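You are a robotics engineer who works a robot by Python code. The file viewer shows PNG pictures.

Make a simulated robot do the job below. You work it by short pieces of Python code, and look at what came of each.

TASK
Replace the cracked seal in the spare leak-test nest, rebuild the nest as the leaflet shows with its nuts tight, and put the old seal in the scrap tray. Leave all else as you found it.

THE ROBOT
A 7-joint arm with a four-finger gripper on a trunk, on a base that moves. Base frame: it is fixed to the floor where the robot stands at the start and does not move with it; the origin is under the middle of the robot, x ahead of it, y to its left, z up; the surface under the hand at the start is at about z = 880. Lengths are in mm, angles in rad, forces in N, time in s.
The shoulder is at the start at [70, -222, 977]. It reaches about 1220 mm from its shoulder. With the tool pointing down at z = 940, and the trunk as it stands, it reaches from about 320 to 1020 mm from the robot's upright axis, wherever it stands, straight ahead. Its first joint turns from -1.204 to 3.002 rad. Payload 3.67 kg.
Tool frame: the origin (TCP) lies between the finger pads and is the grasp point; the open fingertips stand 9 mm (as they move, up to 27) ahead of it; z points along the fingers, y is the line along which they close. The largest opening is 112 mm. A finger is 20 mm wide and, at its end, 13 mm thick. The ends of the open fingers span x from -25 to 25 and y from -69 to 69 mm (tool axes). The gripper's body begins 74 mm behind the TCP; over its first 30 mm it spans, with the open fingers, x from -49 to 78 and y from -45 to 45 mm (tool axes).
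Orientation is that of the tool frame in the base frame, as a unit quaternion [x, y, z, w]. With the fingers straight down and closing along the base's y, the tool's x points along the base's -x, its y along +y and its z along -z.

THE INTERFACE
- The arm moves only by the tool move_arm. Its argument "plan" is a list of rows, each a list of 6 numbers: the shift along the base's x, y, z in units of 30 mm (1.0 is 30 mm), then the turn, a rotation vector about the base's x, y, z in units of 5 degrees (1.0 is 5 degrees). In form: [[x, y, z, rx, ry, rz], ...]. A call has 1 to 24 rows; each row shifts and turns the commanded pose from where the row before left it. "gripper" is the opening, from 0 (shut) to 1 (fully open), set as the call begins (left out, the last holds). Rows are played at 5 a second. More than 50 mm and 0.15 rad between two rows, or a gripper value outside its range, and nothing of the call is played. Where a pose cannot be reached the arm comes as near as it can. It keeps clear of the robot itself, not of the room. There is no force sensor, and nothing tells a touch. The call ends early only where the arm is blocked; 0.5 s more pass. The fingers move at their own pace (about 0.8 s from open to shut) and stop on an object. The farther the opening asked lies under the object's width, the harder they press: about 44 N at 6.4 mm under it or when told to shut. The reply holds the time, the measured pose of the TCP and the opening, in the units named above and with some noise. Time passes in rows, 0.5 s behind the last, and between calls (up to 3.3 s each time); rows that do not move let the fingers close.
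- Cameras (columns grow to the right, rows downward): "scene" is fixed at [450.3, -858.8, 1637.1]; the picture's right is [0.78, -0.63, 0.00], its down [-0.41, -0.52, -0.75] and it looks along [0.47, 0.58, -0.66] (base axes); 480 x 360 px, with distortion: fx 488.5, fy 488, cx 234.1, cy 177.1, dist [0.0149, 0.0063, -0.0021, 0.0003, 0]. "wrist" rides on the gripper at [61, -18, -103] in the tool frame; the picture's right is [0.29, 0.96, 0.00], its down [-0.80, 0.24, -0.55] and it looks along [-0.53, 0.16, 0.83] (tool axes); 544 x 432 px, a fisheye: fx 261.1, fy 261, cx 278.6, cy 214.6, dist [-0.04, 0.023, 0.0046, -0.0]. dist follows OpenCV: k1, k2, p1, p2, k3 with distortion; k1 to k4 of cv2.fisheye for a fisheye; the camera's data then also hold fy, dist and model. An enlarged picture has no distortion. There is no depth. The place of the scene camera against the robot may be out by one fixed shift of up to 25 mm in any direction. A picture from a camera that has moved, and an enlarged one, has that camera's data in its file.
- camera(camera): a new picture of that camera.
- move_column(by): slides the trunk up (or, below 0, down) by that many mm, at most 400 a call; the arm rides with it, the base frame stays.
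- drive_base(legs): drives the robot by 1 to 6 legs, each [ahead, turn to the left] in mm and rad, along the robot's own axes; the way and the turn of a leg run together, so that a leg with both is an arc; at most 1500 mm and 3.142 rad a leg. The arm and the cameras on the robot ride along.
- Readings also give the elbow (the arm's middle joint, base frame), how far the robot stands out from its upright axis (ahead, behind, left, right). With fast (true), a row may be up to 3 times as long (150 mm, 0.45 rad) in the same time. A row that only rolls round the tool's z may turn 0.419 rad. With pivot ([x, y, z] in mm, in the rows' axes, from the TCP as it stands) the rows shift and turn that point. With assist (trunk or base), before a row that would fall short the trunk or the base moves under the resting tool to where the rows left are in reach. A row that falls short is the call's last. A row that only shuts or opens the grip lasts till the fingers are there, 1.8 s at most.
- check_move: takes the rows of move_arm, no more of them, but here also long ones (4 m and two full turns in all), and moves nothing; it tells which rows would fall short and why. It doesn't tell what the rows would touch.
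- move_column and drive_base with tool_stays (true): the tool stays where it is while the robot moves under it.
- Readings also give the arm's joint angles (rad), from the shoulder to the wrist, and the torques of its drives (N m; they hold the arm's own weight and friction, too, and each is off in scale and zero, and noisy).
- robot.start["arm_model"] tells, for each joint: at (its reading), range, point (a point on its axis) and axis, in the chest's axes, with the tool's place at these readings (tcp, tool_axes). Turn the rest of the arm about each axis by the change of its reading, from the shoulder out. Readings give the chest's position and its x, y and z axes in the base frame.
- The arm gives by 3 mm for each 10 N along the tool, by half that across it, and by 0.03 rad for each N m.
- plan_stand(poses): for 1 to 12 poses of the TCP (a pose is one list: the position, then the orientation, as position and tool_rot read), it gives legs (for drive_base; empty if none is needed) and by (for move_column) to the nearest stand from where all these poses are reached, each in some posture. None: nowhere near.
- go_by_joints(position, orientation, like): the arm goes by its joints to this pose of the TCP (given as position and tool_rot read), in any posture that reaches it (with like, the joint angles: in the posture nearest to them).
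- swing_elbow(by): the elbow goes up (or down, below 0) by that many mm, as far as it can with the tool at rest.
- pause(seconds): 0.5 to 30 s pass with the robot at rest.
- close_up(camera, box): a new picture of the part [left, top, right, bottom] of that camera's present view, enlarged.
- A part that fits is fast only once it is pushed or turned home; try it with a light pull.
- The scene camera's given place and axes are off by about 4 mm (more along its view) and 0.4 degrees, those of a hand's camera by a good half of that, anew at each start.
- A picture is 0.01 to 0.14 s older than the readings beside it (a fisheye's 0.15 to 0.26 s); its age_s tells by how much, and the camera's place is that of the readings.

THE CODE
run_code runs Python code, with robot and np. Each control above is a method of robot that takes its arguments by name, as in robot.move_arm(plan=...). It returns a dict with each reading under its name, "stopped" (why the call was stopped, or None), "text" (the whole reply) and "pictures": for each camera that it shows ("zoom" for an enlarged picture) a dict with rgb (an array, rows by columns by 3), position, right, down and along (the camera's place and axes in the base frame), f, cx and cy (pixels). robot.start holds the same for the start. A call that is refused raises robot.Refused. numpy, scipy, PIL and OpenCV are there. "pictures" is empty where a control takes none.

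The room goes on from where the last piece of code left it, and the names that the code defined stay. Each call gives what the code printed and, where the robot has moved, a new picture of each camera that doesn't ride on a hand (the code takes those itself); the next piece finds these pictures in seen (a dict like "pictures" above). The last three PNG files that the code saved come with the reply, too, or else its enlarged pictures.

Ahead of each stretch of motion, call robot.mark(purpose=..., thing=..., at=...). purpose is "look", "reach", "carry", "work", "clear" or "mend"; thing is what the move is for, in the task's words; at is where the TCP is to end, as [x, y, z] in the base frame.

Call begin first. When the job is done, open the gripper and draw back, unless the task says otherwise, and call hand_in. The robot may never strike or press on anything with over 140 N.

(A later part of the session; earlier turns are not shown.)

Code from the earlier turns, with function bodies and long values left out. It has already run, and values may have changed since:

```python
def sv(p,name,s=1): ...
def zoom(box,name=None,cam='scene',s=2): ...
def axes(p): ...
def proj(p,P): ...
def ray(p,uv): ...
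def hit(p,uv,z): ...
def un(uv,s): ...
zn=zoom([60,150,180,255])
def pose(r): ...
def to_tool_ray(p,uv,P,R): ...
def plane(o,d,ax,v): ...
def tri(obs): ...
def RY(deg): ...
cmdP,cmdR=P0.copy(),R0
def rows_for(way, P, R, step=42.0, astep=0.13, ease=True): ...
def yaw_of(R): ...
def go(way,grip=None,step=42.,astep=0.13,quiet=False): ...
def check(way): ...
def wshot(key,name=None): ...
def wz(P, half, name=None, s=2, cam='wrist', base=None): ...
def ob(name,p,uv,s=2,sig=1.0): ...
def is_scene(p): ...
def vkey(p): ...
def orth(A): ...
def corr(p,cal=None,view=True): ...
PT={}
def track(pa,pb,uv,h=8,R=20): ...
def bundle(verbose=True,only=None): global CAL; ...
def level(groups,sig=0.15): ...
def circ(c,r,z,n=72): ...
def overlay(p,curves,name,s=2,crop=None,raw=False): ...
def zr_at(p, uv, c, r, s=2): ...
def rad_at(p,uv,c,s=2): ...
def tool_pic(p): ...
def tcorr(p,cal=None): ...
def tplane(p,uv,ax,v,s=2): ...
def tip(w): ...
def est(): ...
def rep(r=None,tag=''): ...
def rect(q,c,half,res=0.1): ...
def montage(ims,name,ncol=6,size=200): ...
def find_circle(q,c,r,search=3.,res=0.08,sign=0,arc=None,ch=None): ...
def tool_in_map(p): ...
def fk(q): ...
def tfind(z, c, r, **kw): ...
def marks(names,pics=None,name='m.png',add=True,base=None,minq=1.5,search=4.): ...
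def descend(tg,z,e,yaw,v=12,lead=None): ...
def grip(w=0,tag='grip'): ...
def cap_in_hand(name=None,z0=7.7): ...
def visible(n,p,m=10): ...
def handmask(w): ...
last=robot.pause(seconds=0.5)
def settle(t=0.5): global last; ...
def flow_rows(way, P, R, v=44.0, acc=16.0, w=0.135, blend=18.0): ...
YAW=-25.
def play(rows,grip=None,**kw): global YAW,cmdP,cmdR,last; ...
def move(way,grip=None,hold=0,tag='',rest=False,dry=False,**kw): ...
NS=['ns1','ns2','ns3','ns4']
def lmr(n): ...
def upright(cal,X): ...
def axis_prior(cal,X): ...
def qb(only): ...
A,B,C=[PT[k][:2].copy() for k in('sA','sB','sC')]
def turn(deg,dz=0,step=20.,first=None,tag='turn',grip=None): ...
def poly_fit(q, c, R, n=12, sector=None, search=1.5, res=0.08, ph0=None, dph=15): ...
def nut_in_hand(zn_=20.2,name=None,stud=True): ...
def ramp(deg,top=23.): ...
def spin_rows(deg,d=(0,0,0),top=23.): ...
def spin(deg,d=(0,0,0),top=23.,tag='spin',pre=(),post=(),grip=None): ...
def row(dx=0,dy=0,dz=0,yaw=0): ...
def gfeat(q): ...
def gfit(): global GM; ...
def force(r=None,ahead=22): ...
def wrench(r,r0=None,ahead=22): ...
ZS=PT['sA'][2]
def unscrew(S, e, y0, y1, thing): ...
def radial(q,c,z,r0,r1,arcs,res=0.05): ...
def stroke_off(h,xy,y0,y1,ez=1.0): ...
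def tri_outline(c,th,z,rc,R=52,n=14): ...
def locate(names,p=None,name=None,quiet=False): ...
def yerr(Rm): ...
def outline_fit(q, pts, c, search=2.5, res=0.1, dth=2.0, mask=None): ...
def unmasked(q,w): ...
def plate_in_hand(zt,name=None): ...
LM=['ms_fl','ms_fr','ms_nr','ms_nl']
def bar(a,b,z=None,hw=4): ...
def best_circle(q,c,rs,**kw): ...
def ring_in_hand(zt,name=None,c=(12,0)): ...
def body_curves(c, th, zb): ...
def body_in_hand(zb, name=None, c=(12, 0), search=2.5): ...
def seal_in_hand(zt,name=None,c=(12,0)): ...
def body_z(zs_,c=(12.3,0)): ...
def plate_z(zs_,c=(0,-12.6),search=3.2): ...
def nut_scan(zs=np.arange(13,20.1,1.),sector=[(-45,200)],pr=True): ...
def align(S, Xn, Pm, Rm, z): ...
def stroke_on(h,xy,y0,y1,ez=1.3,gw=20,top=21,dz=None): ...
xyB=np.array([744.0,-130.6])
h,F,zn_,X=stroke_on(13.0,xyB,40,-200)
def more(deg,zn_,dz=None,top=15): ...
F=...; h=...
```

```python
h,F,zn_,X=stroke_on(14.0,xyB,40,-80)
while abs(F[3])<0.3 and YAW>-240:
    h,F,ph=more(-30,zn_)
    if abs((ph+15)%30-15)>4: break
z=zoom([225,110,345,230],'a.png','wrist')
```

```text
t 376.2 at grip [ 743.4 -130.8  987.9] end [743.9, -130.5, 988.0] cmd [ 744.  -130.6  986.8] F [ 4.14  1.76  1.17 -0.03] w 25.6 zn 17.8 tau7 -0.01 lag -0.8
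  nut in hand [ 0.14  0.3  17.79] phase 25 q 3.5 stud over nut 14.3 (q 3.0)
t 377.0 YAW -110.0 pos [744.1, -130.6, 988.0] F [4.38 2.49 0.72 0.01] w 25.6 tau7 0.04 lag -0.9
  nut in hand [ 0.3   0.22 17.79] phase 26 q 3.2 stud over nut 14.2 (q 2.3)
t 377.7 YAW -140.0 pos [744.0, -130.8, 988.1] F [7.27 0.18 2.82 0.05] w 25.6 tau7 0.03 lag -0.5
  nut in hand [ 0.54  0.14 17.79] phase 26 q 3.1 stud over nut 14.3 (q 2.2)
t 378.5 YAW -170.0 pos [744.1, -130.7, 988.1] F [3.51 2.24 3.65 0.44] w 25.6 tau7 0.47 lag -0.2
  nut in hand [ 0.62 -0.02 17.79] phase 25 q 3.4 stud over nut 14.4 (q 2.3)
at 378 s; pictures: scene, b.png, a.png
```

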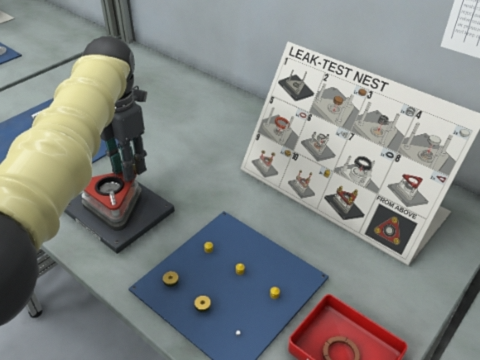

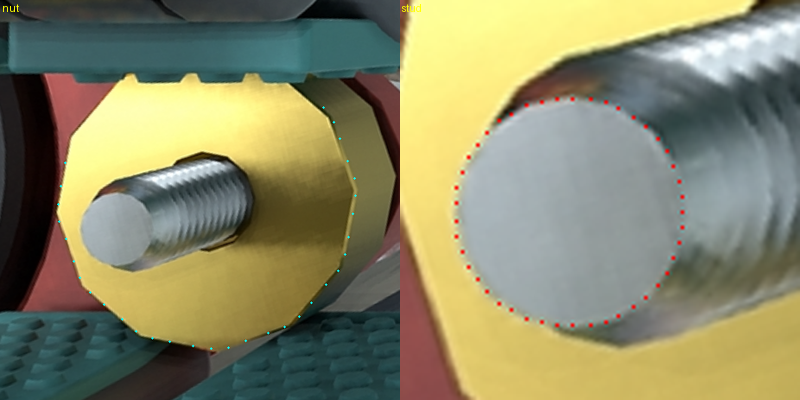

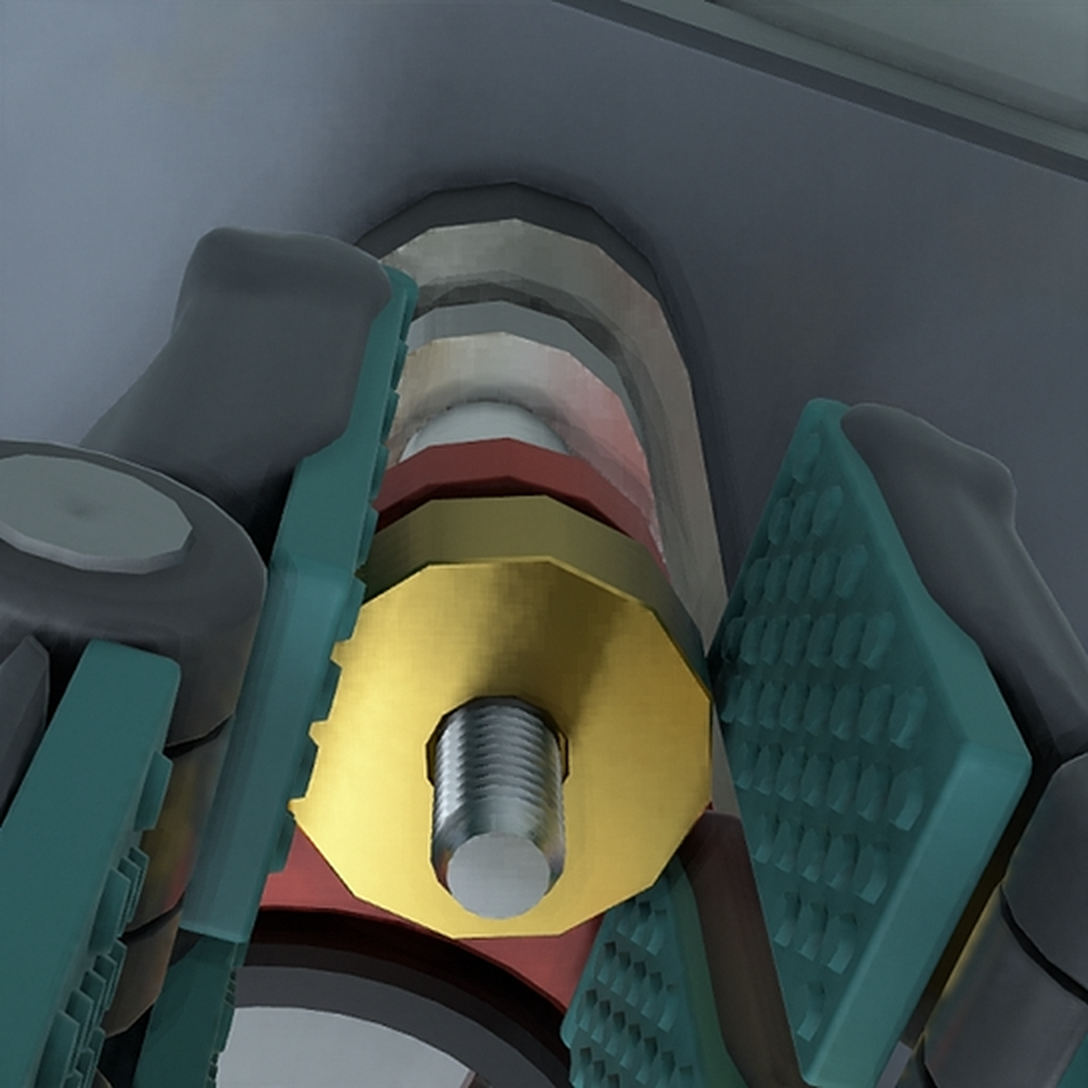

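```python
def nphase(zn_):
    settle(); z=zoom([225,125,345,245],None,'wrist'); X,ph,s,vis=poly_fit(tcorr(z),[0,0,zn_],14,sector=[(-45,200)],search=2.5)
    y=yaw_of(est()[1])[2]; y2=yaw_of(pose(last)[1])[2]; print('   nut phase in hand',ph,'in room %.1f / %.1f'%((180+y-ph)%30,(180+y2-ph)%30),'F',force(),'w',last['grip_width']); return (180+y2-ph)%30
h,F,ph=more(-8,zn_,dz=0); nphase(zn_)
```

```text
t 379.1 YAW -178.0 pos [744.1, -130.6, 988.0] F [ 3.49 -0.44  3.74  0.58] w 25.6 tau7 0.58 lag 0.4
  nut in hand [ 0.62  0.06 17.79] phase 25 q 3.4 stud over nut 14.4 (q 2.3)
   nut phase in hand 24.0 in room 8.1 / 7.9 F [3.65 1.96 3.76 0.49] w 25.6
at 380 s; pictures: scene, b.png
```

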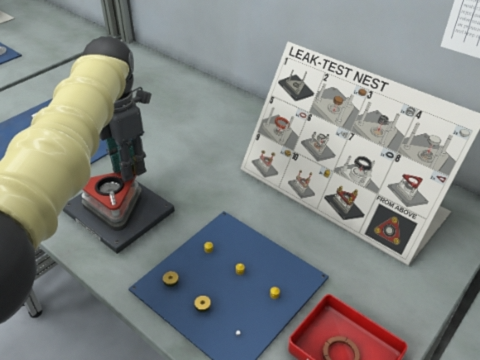

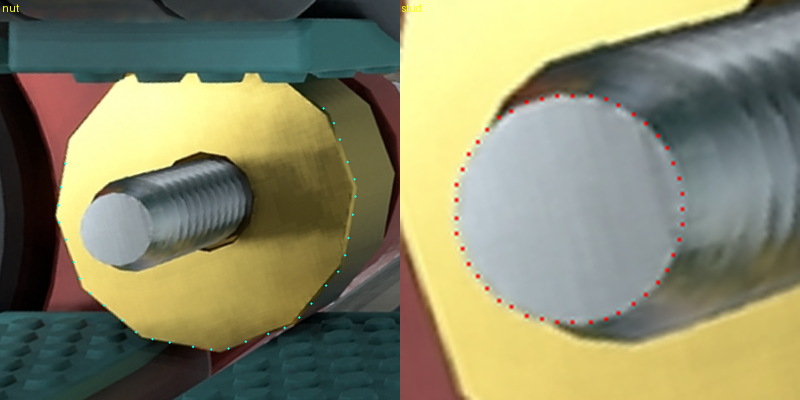

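```python
h,F,ph=more(-12,zn_,dz=0); nphase(zn_)
```

```text
t 380.1 YAW -190.0 pos [744.0, -130.7, 988.0] F [5.43 1.04 4.04 0.56] w 25.6 tau7 0.59 lag 0.8
  nut in hand [ 0.54  0.14 17.79] phase 23 q 3.5 stud over nut 14.3 (q 2.5)
   nut phase in hand 22.0 in room 28.1 / 28.1 F [4.56 3.18 2.9  0.67] w 25.6
at 381 s; pictures: scene, b.png
```

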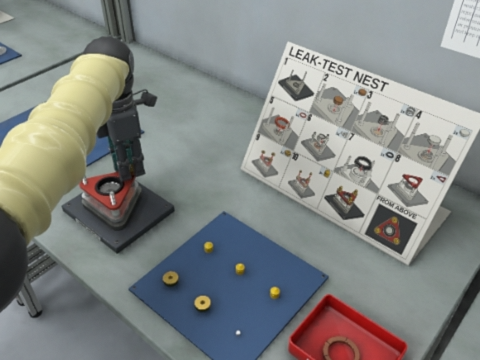

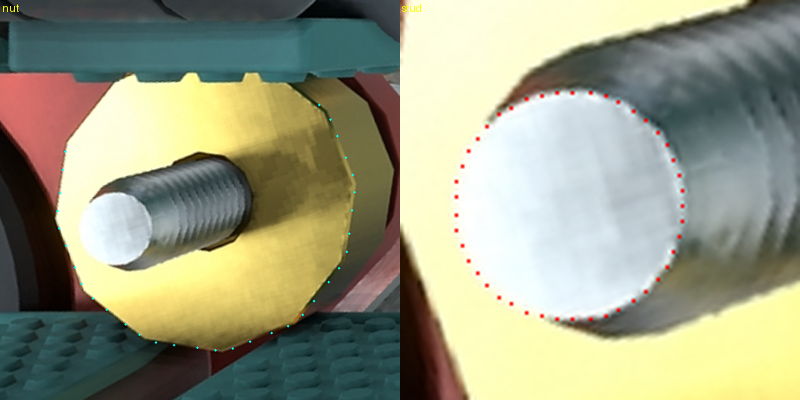

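```python
play([row()]+spin_rows(-15,top=8),0); print(last['grip_width'],force(),last['joint torques'][6],'lag %.1f'%((yaw_of(pose(last)[1])[2]-YAW+180)%360-180)); nphase(zn_); nut_in_hand(zn_,'b.png')
```

```text
25.6 [4.42 2.42 3.31 0.52] 0.54 lag 0.3
   nut phase in hand 9.0 in room 26.1 / 26.0 F [6.48 3.73 1.83 0.45] w 25.6
  nut in hand [ 0.78  0.14 17.79] phase 9 q 3.2 stud over nut 14.3 (q 3.1)
at 382 s; pictures: scene, b.png
```

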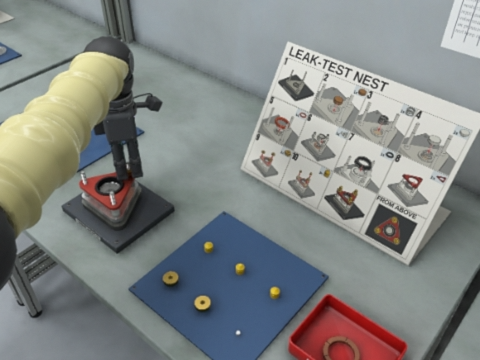

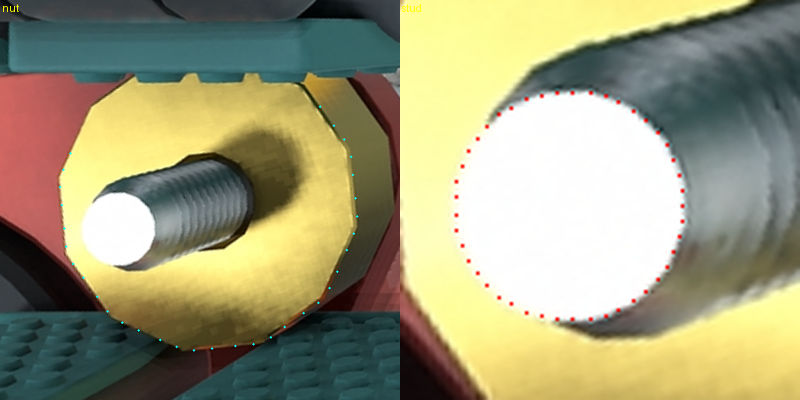

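```python
robot.mark(purpose='clear',thing='nut',at=[B[0],B[1],1025])
play([row()],44); nphase(zn_); nut_in_hand(zn_,'b.png')
P4=np.r_[PT['p4'][:2],899.]; P5=np.r_[PT['p5'][:2],899.]
way=[(np.r_[cmdP[:2],1028],YAW,30),((P4[0]+8,P4[1]+45,1005),-70),((P4[0]+1,P4[1]-0.5,945),-40,25)]
move(way,dry=True,w=0.25,blend=22)
rows=flow_rows(way,cmdP,cmdR,blend=22,w=0.25); print(np.c_[np.cumsum(np.array(rows)[:,:3]*30,0)+cmdP,np.cumsum(np.array(rows)[:,5]*5)+YAW])
```

```text
nut phase in hand 9.0 in room 25.5 / 25.5 F [ 0.52 -0.67  3.04  0.07] w 43.6
  nut in hand [ 1.1  -1.3  17.79] phase 9 q 4.5 stud over nut 14.4 (q 3.3)
16 rows, fast True every row is in reach
[[ 744.   -130.6  1000.35 -205.  ]
 [ 742.67 -135.35 1025.6  -201.61]
 [ 737.58 -153.49 1025.22 -188.66]
 [ 731.98 -173.44 1022.79 -174.43]
 [ 726.39 -193.38 1020.37 -160.2 ]
 [ 720.79 -213.33 1017.94 -145.97]
 [ 715.2  -233.27 1015.52 -131.73]
 [ 709.6  -253.21 1013.09 -117.5 ]
 [ 704.01 -273.16 1010.67 -103.27]
 [ 698.41 -293.1  1008.24  -89.04]
 [ 693.19 -311.76 1005.84  -75.73]
 [ 690.25 -324.8   997.49  -66.73]
 [ 688.28 -337.    982.28  -58.64]
 [ 686.39 -349.27  966.11  -50.56]
 [ 684.64 -360.64  951.11  -43.06]
 [ 683.93 -365.28  945.    -40.  ]]
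at 383 s; pictures: scene, b.png
```

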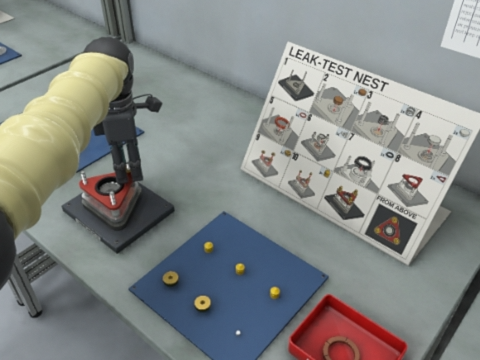

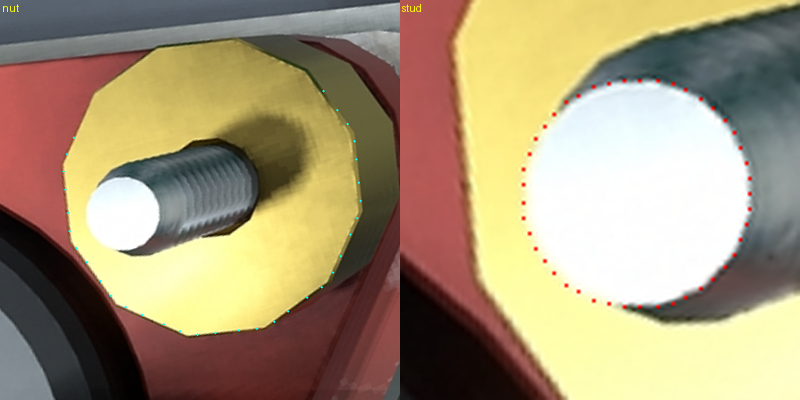

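```python
robot.mark(purpose='reach',thing='nut',at=[P4[0],P4[1],914.5])
move(way,w=0.25,blend=22,rest=True)
RM2=['p6','rs_nl','rs_nr','rs_fl','rs_fr','ns2','ns3']
Pm,Rm,p=locate(RM2,name='m.png')
def nut_find(X,zs=np.arange(896,902.1,1.)):
    z=wz(X,40); q=corr(z); o=q['position']; X0,ph0,s,vis=poly_fit(q,X,14,search=4); out=[]
    for zz in zs:
        c=o+(X0-o)*(zz-o[2])/(X0[2]-o[2])
        X_,ph,s,vis=poly_fit(q,c,14,search=1.2,ph0=ph0,dph=3); print('  ',zz,X_,ph,round(s,2)); out.append((s,X_,ph,vis))
    montage([('n',max(out,key=lambda o:o[0])[3])],'b.png',1,500); return out
o=nut_find(P4); sv(p,'a.png',2); print(P4)
```

```text
t 387.3 cmd [ 683.93 -365.28  945.  ] read [ 684.  -364.5  946.4] cam [ 681.57 -364.39  946.65] err [-2.36  0.89  1.65] rpy [  0.04  -0.13 -40.47] cmdyaw -40.0 grip 43.6 stop None
    q [ 2.15  1.08  1.22  1.86  1.87  1.65 -1.68] tau [ 30.65 -12.72  23.02  -4.13   0.    -0.09   0.13]
  located [ 682.74 -364.61  946.35] [ -0.02  -0.2  -40.53] err [-1.19  0.67  1.35] res {'rs_nl': 0.4, 'rs_nr': 0.2, 'ns2': 0.7, 'ns3': 0.2}
   896.0 [ 684.55 -364.73  896.  ] 28.0 2.94
   897.0 [ 683.9  -364.48  897.  ] 28.0 3.15
   898.0 [ 683.5  -364.31  898.  ] 28.0 3.68
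   899.0 [ 683.09 -364.14  899.  ] 28.0 3.5
   900.0 [ 682.76 -363.97  900.  ] 27.0 2.76
   901.0 [ 682.52 -363.87  901.  ] 28.0 2.16
   902.0 [ 682.03 -363.14  902.  ] 28.0 1.79
[ 682.93 -364.78  899.  ]
at 387 s; pictures: scene, m.png, b.png, a.png
```

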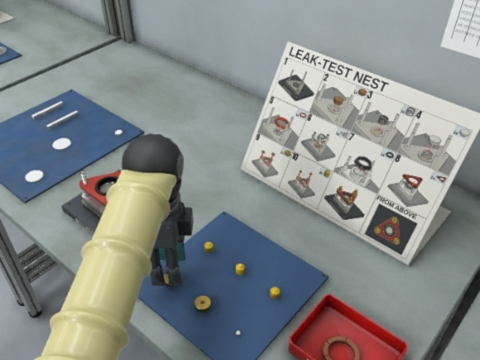

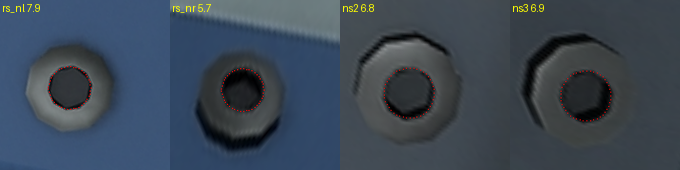

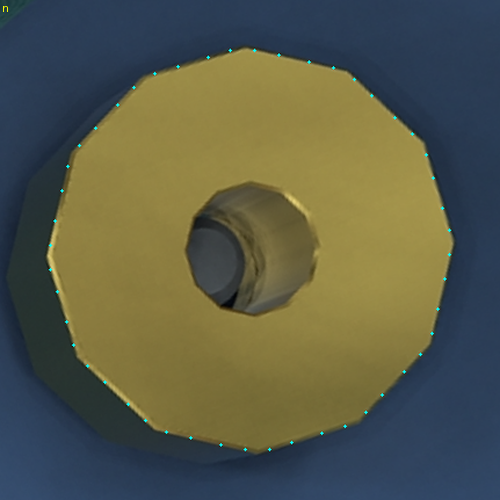

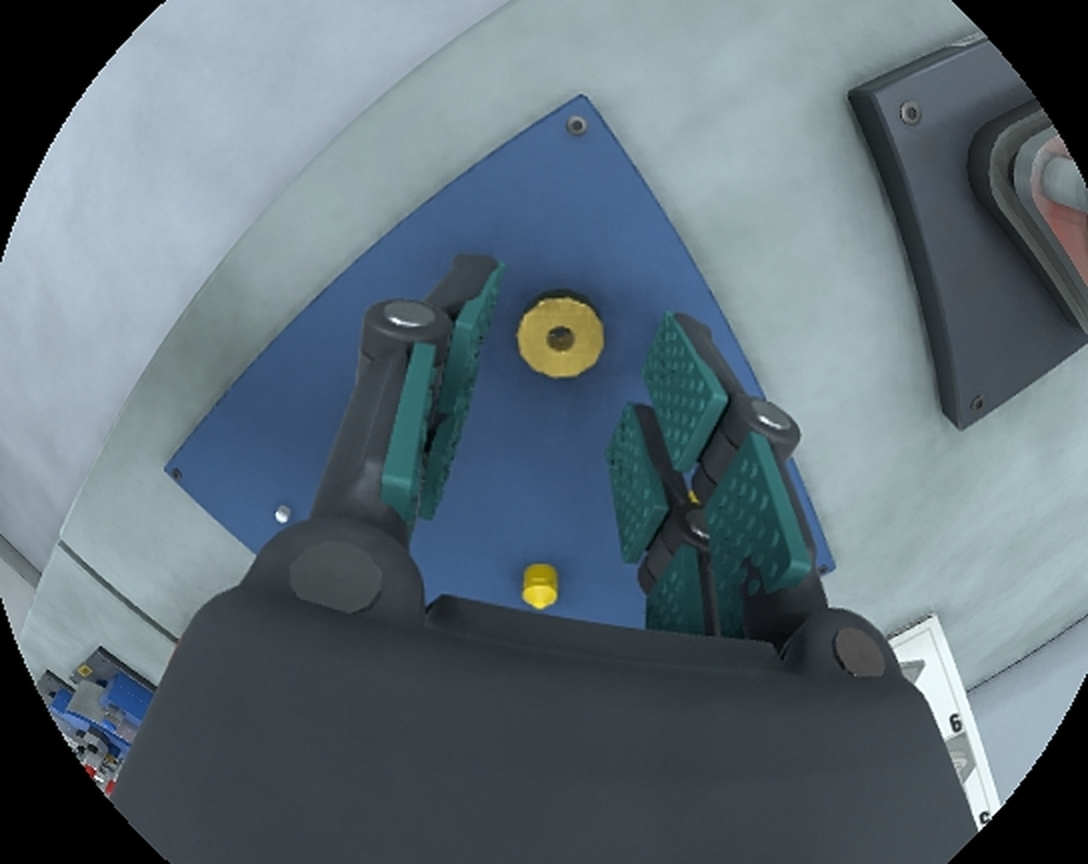

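```python
e=Pm-cmdP
descend(np.array([683.3,-364.2]),914.3,e,-31.5,v=14); settle(); print(force())
print(nut_scan(zs=np.arange(14,18.1,.5),sector=None))
```

```text
t 388.8 cmd [ 684.49 -364.87  912.95] read [ 683.7 -364.   912.8] cam [ 681.9  -364.75  913.84] err [-2.59  0.11  0.88] rpy [  0.02  -0.03 -31.9 ] cmdyaw -31.5 grip 43.6 stop None
    q [ 2.11  1.09  1.2   1.88  1.84  1.61 -1.83] tau [ 30.42 -11.46  23.01  -2.67  -0.04  -0.11   0.07]
[-0.06  0.25  1.09  0.03]
    [-0.4   0.32 14.  ] 0.0 4.34
    [-0.64  0.32 14.5 ] 0.0 5.04
    [-0.96  0.4  15.  ] 0.0 5.33
    [-1.2   0.48 15.5 ] 0.0 5.28
    [-1.68  0.64 16.  ] 0.0 4.96
    [-1.92  0.72 16.5 ] 0.0 5.21
    [-2.24  0.8  17.  ] 0.0 4.98
    [-2.48  0.88 17.5 ] 0.0 4.38
    [-2.48  0.88 18.  ] 15.0 3.76
(array([-0.96,  0.4 , 15.  ]), np.float64(0.0))
at 389 s; pictures: scene, b.png
```

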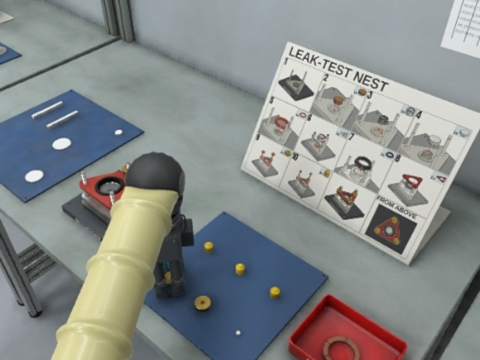

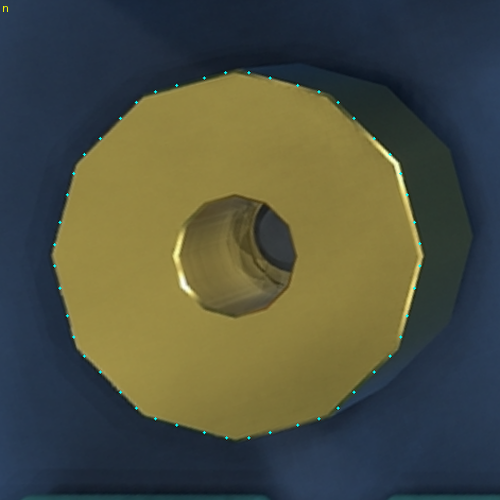

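```python
d=cmdR.apply([-1.35,0.4,0])
play([row(d[0],d[1],0.2),row()],34); grip(20); settle(); print(last['grip_width'],force())
print(nut_scan(zs=np.arange(14,17.6,.5)))
way=[(np.r_[cmdP[:2],935],YAW,18),((676,-300,1030),-5),((A[0]+1.5,A[1]-2,1036),45),((A[0]+1.8,A[1]-2,1017.5),52,12)]
move(way,dry=True,w=0.145,blend=25)
rows=flow_rows(way,cmdP,cmdR,blend=25,w=0.145); print(np.c_[np.cumsum(np.array(rows)[:,:3]*30,0)+cmdP,np.cumsum(np.array(rows)[:,5]*5)+YAW])
```

```text
grip width 25.2 wrench [ 0.05 -0.55  0.73  0.07]
25.2 [-0.57 -0.92  1.37  0.03]
    [ 1.04 -0.24 14.  ] 1.0 3.69
    [ 0.8  -0.08 14.5 ] 0.0 4.14
    [ 0.56  0.08 15.  ] 0.0 4.42
    [ 0.32  0.16 15.5 ] 0.0 4.42
    [ 0.08  0.32 16.  ] 1.0 4.19
    [-0.4  0.4 16.5] 0.0 4.26
    [-0.64  0.56 17.  ] 0.0 4.29
    [-0.96  0.64 17.5 ] 0.0 4.14
(array([ 0.56,  0.08, 15.  ]), np.float64(0.0))
16 rows, fast False every row is in reach
[[ 685.85 -365.22  925.92  -31.49]
 [ 684.94 -359.19  943.03  -29.05]
 [ 682.81 -345.1   964.32  -23.32]
 [ 679.9  -325.81  992.42  -15.48]
 [ 676.94 -305.8  1020.09   -7.51]
 [ 674.17 -278.36 1030.65    0.45]
 [ 671.49 -246.75 1031.61    8.42]
 [ 668.81 -215.14 1032.57   16.39]
 [ 666.13 -183.53 1033.52   24.36]
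 [ 663.45 -151.92 1034.48   32.33]
 [ 661.05 -123.72 1035.33   39.44]
 [ 659.77 -108.33 1034.44   43.83]
 [ 659.39 -103.33 1031.85   46.13]
 [ 659.33 -101.66 1027.27   48.3 ]
 [ 659.42 -101.66 1021.52   50.48]
 [ 659.48 -101.66 1017.5    52.  ]]
at 391 s; pictures: scene, b.png
```

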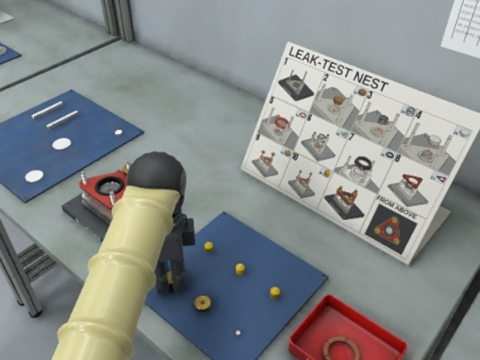

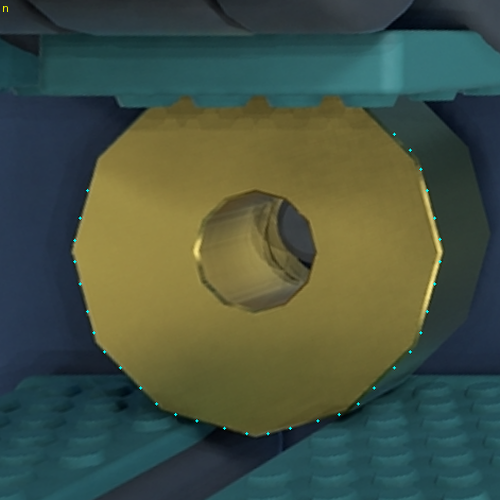

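```python
robot.mark(purpose='carry',thing='nut',at=[A[0],A[1],991])
move(way,w=0.145,blend=25,rest=True)
Pm,Rm,p=locate(NS+['sB','sC']+LM,name='m.png')
print(nut_scan(zs=np.arange(14.5,16.6,.5)))
sv(p,'a.png',2)
print('stud in tool',Rm.inv().apply(np.r_[A[:2],ZS]-Pm))
```

```text
t 395.3 cmd [ 659.48 -101.66 1017.5 ] read [ 658.2 -100.7 1019.5] cam [ 657.14  -99.83 1019.34] err [-2.34  1.83  1.84] rpy [ 0.25 -0.05 51.53] cmdyaw 52.0 grip 25.2 stop None
    q [ 2.08  0.69  1.47  1.86  2.01  1.67 -2.87] tau [37.05 -2.44 21.57 -5.82 -0.09 -0.07  0.07]
  located [ 656.85 -100.26 1019.57] [ 0.19 -0.08 51.51] err [-2.63  1.41  2.07] res {'ns1': 0.7, 'ns3': 1.1, 'sB': 0.7, 'sC': 0.4, 'ms_nr': 0.7}
    [ 0.56  0.08 14.5 ] 0.0 2.96
    [ 0.4   0.16 15.  ] 0.0 2.98
    [-0.16  0.24 15.5 ] 0.0 3.13
    [-0.4  0.4 16. ] 0.0 3.18
    [-0.56  0.56 16.5 ] 0.0 3.17
(array([-0.4,  0.4, 16. ]), np.float64(0.0))
stud in tool [-0.93 -0.39 34.55]
at 395 s; pictures: scene, m.png, b.png, a.png
```

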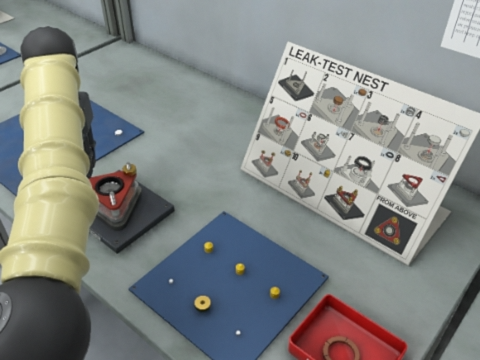

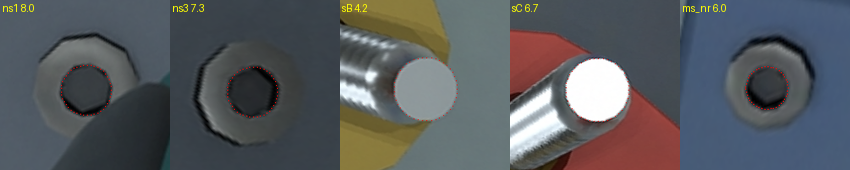

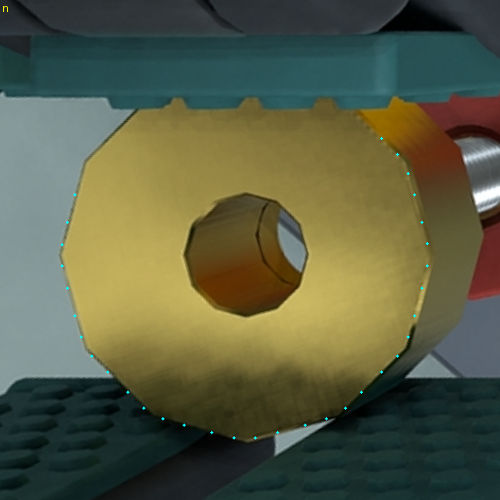

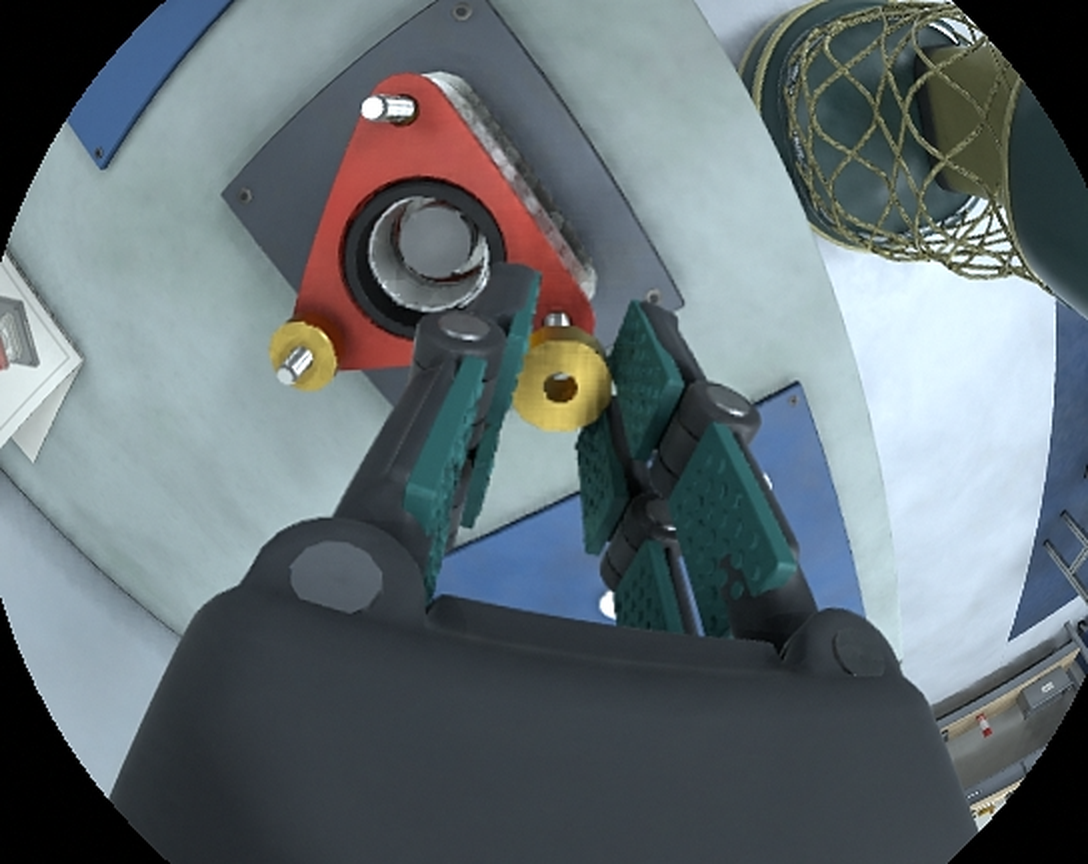

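```python
Xn=np.array([0.3,0.2,15.2])
tg=align(A,Xn,Pm,Rm,1010.3); print(tg)
move([(np.r_[tg[:2],cmdP[2]-2.5],YAW,3),(tg,YAW,4)],blend=1,rest=True)
F=force(); print(F)
Pm,Rm,p=locate(NS+['sB','sC','ms_nr']); St=Rm.inv().apply(np.r_[A[:2],ZS]-Pm); print('stud in tool',St)
if F[2]<3.5 and Pm[2]<1012:
    tg=align(A,Xn,Pm,Rm,990); tg[2]=988.0
    move([(tg,YAW,8)],rest=True); print(force())
    print(nut_in_hand(15.2,'b.png'))
z=zoom([225,110,345,230],'a.png','wrist')
```

```text
[ 660.7  -101.04 1008.23]
 t 396.9 cmd [ 660.7  -101.04 1008.23] read [ 659.9 -101.5 1009.1] cam [ 658.07  -99.66 1009.18] err [-2.63  1.38  0.95] rpy [ 0.14 -0.12 51.52] cmdyaw 52.0 grip 25.2 stop None
    q [ 2.07  0.69  1.46  1.87  2.    1.66 -2.87] tau [37.44 -2.59 22.68 -6.26 -0.07 -0.12  0.02]
[-0.48 -0.09 -0.78  0.  ]
  located [ 658.15  -99.18 1009.91] [ 0.2  -0.11 51.49] err [-2.55  1.86  1.68] res {'ns3': 0.8, 'sB': 1.2, 'sC': 1.0, 'ms_nr': 0.7}
stud in tool [ 0.72 -0.03 24.88]
 t 398.3 cmd [ 660.62 -101.51  988.  ] read [ 658.6 -100.1  990.3] cam [658.28 -98.98 989.98] err [-2.34  2.53  1.98] rpy [ 0.2  -0.1  51.62] cmdyaw 52.0 grip 25.2 stop None
    q [ 2.05  0.7   1.45  1.89  1.98  1.63 -2.86] tau [37.3  -1.92 21.93 -6.44 -0.71  0.09  0.08]
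[-2.37  1.54  0.13  0.05]
  nut in hand [ 0.3  0.3 15.2] phase 0 q 3.0 stud over nut 9.4 (q 3.3)
(array([ 0.3,  0.3, 15.2]), np.float64(0.0), np.float64(9.4119218807359))
at 398 s; pictures: scene, b.png, a.png
```

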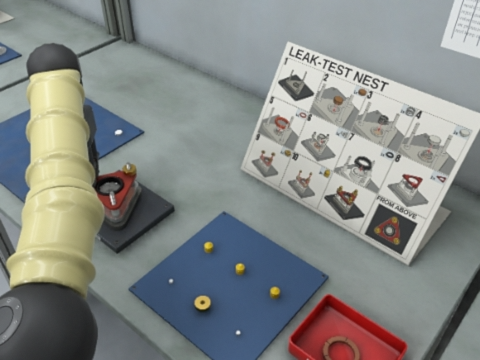

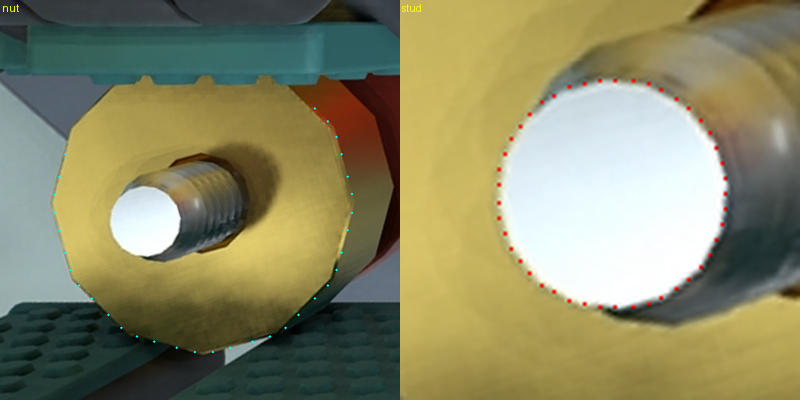

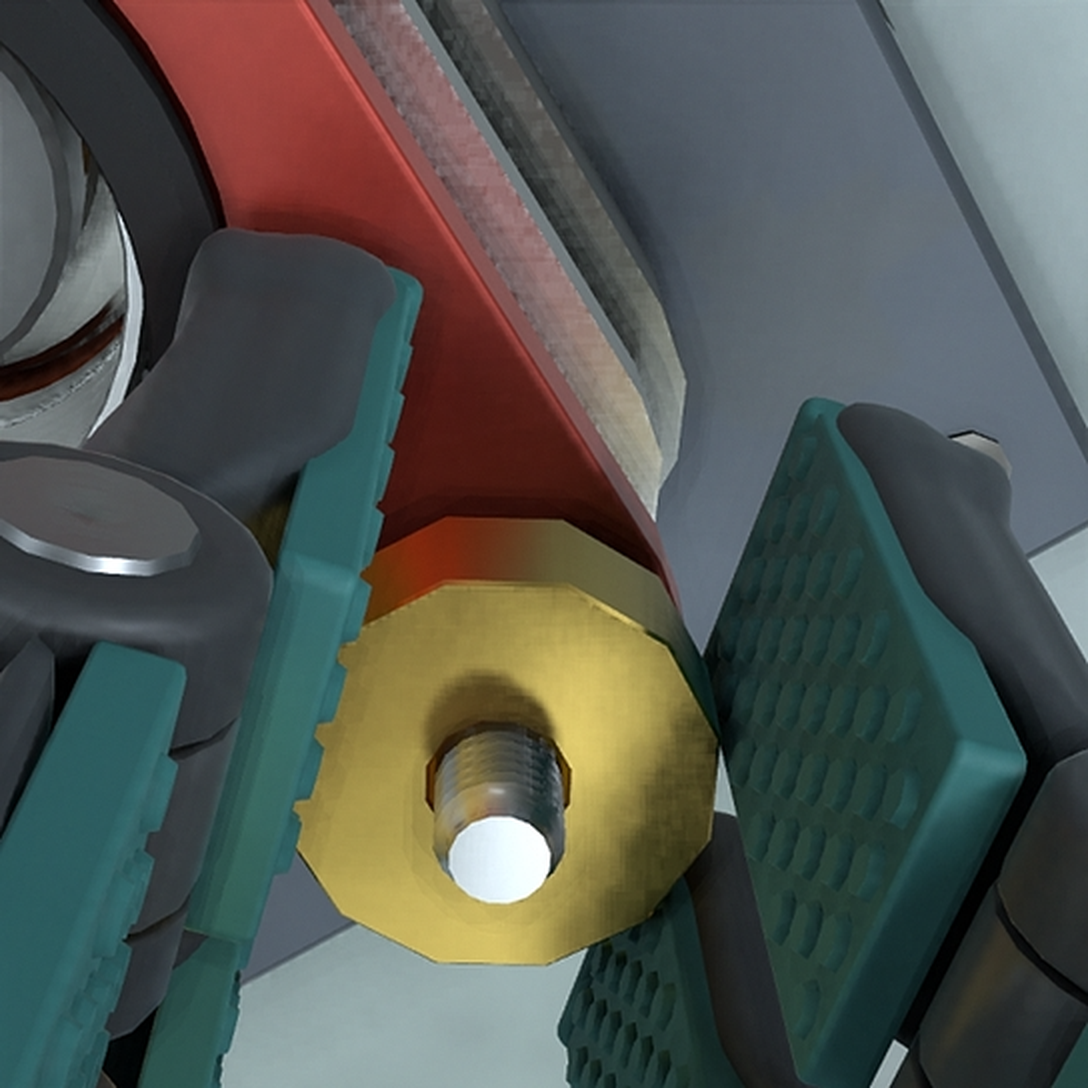

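```python
robot.mark(purpose='work',thing='nut',at=[A[0],A[1],988.5])
xyA=np.array([659.8,-101.0])
F=spin(-263-YAW,d=np.r_[xyA-cmdP[:2],-1.5],top=21); print(force())
X,ph,h=nut_in_hand(15.2,'b.png')
for hh in (10.7,11.8,12.9):
    if abs(h-hh)>0.8 or abs(F[3])>0.3: print('check'); break
    h,F,zn_,X=stroke_on(hh,xyA,52,-263)
z=zoom([225,110,345,230],'a.png','wrist')
```

```text
spin t 402.0 cmd [ 659.8 -101.   986.5] read [658.4 -99.4 989.8] cam [657.19 -99.3  989.35] err [-2.61  1.7   2.85] rpy [-0.33 -0.24 96.19] cmdyaw 97.0 grip 25.2 stop None
    q [2.64 0.4  0.64 1.89 2.48 1.12 2.26] tau [28.98 -0.88 13.27 -9.99 -0.33  0.87  0.05]
    wrench [ 1.8   3.33  3.15 -0.01] yaw lag -0.81 YAW -263.0
[ 1.8   3.33  3.15 -0.01]
  nut in hand [ 0.22  0.22 15.2 ] phase 0 q 3.5 stud over nut 10.8 (q 3.1)
t 409.9 at grip [ 657.3 -100.3  989.7] end [659.3, -101.4, 989.4] cmd [ 659.8  -101.    987.63] F [ 3.37  0.41  1.38 -0.  ] w 25.7 zn 16.0 tau7 0.04 lag -0.8
  nut in hand [-0.98  0.22 16.  ] phase 14 q 3.4 stud over nut 11.6 (q 3.2)
t 417.9 at grip [ 658.5 -101.3  989.7] end [659.2, -100.8, 987.3] cmd [ 659.8 -101.   986.8] F [4.3  1.51 1.3  0.33] w 25.8 zn 16.3 tau7 0.34 lag 0.1
  nut in hand [-1.06  0.3  16.27] phase 19 q 3.3 stud over nut 11.8 (q 3.1)
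check
at 418 s; pictures: scene, b.png, a.png
```

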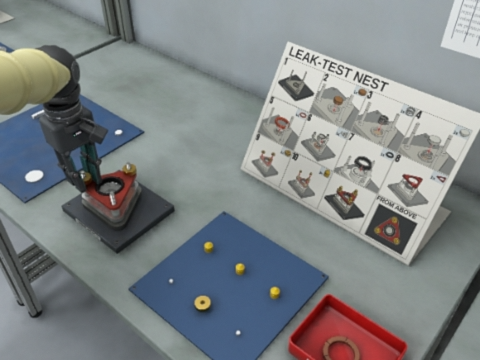

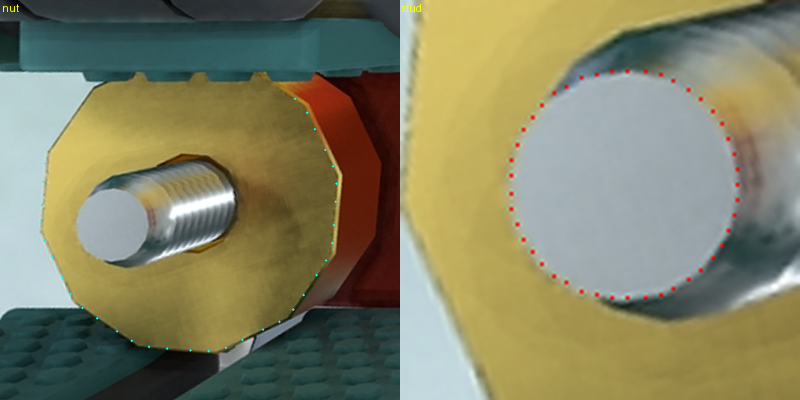

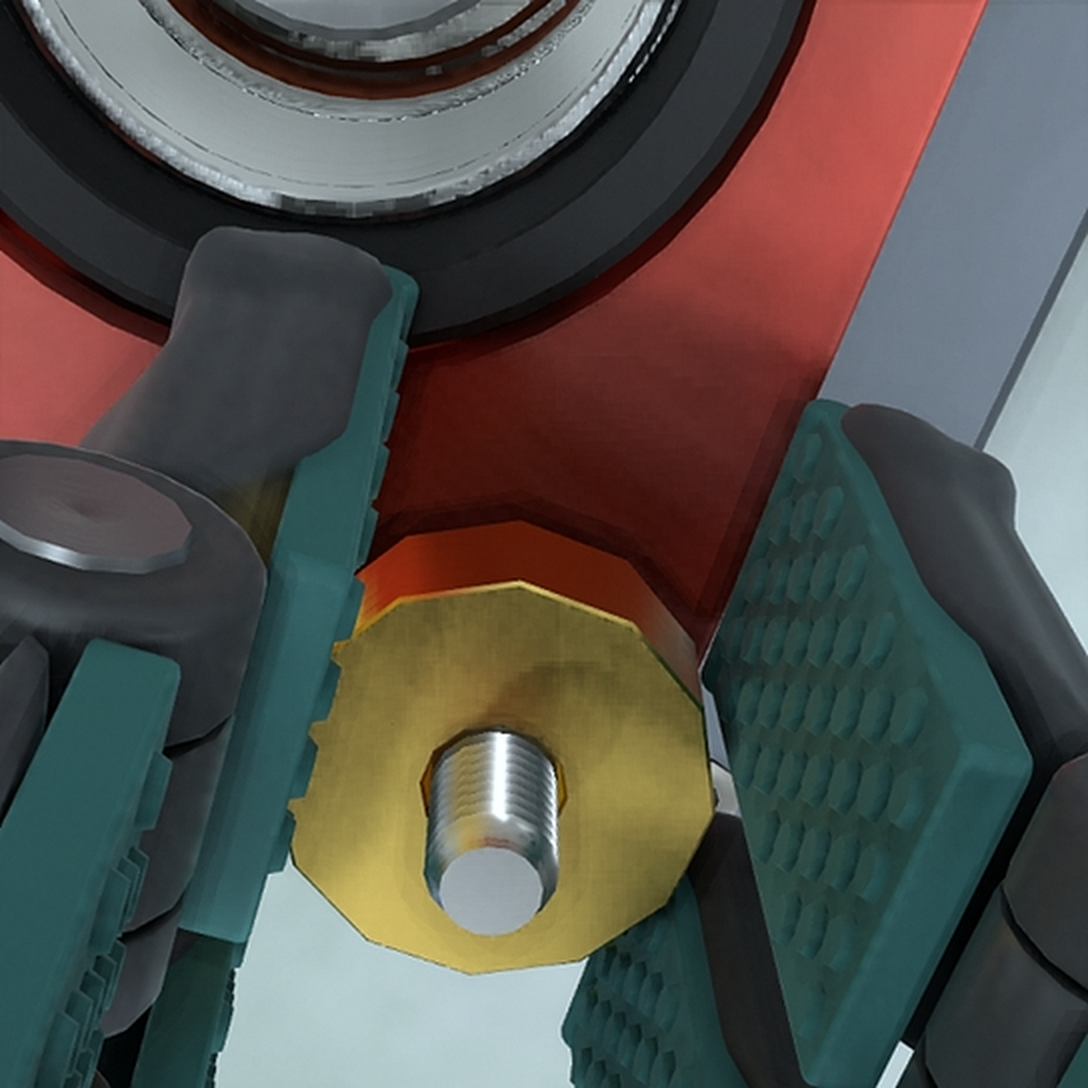

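```python
z1=zoom([60,150,180,255],'a.png'); sv(zn,'b.png',2); wshot('x','c.png');
```

```text
at 418 s; pictures: a.png, b.png, c.png
```

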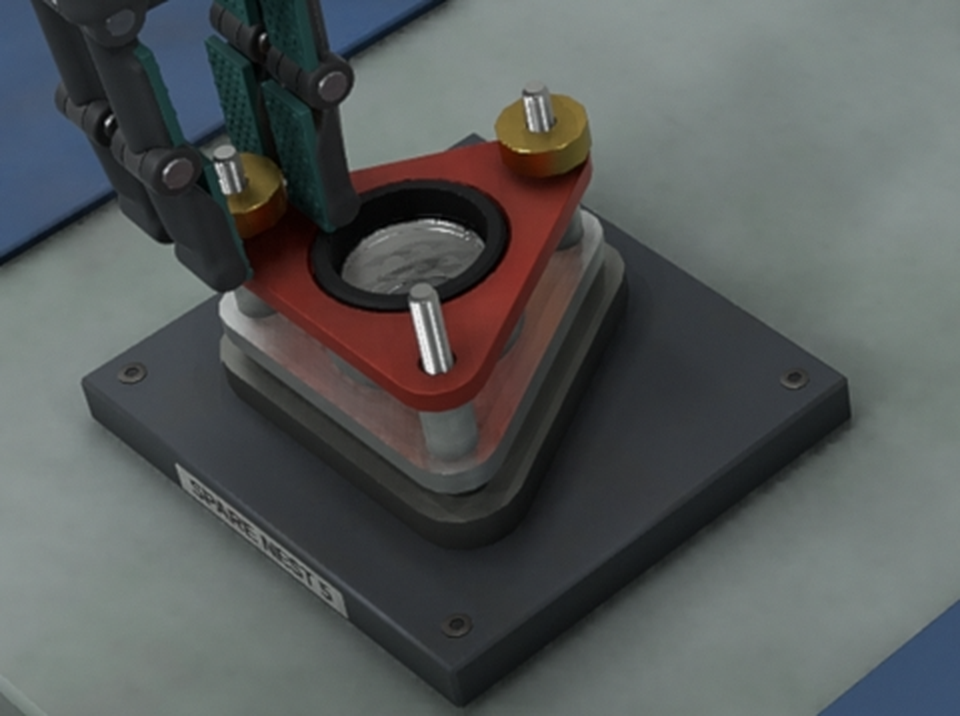

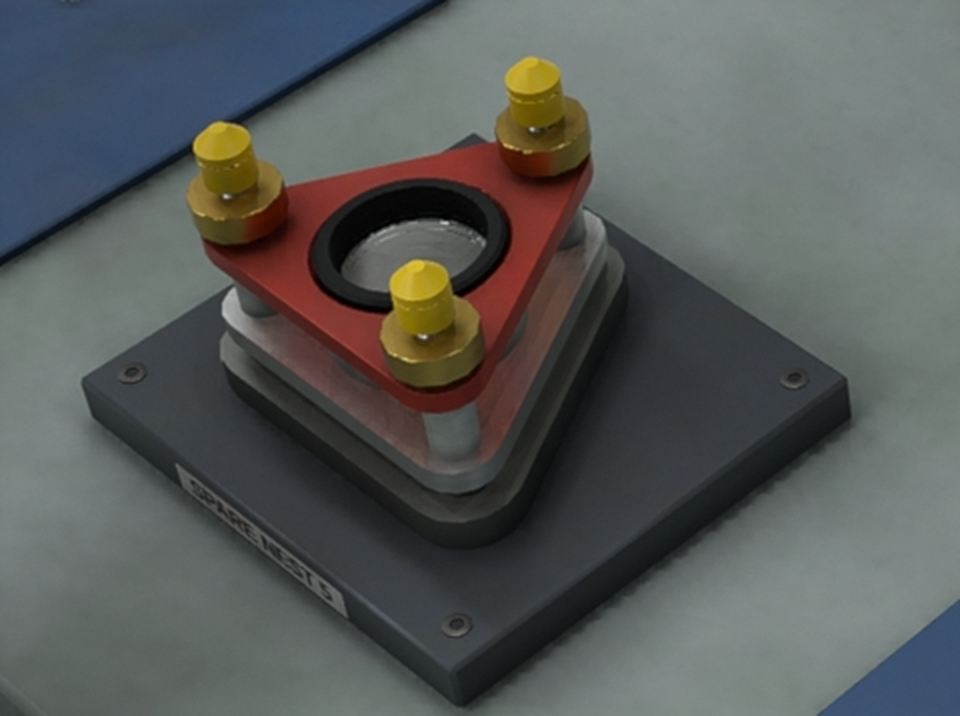

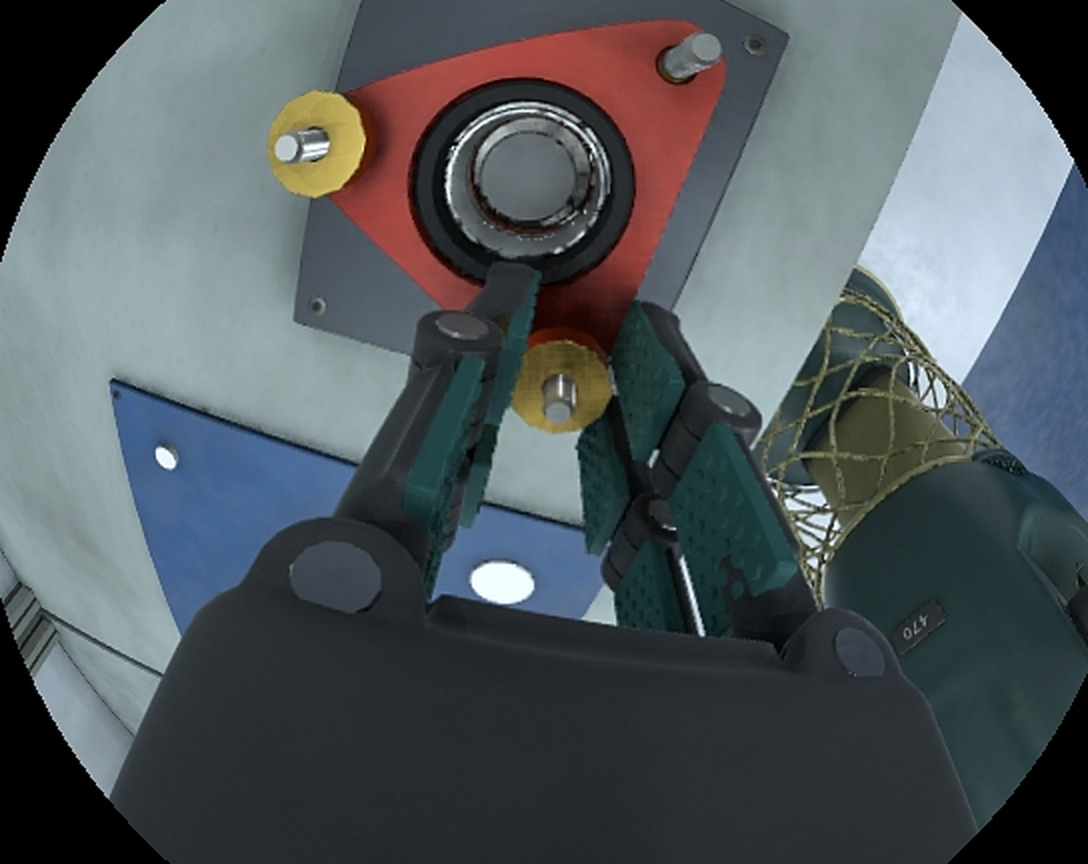

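```python
from PIL import Image
a=z1['rgb'].astype(float); b=zn['rgb'].astype(float); print(a.shape,b.shape)
ga=a.mean(2); gb=b.mean(2)
im=np.dstack([ga,gb,gb])*1.8
Image.fromarray(np.clip(im,0,255).astype(np.uint8)).crop((80,20,340,290)).resize((1040,1080),Image.BICUBIC).save('a.png')
zoom([78,162,112,196],'b.png');
z=zoom([255,155,305,225],'c.png','wrist')
```

```text
(358, 480, 3) (358, 480, 3)
at 418 s; pictures: a.png, b.png, c.png
```

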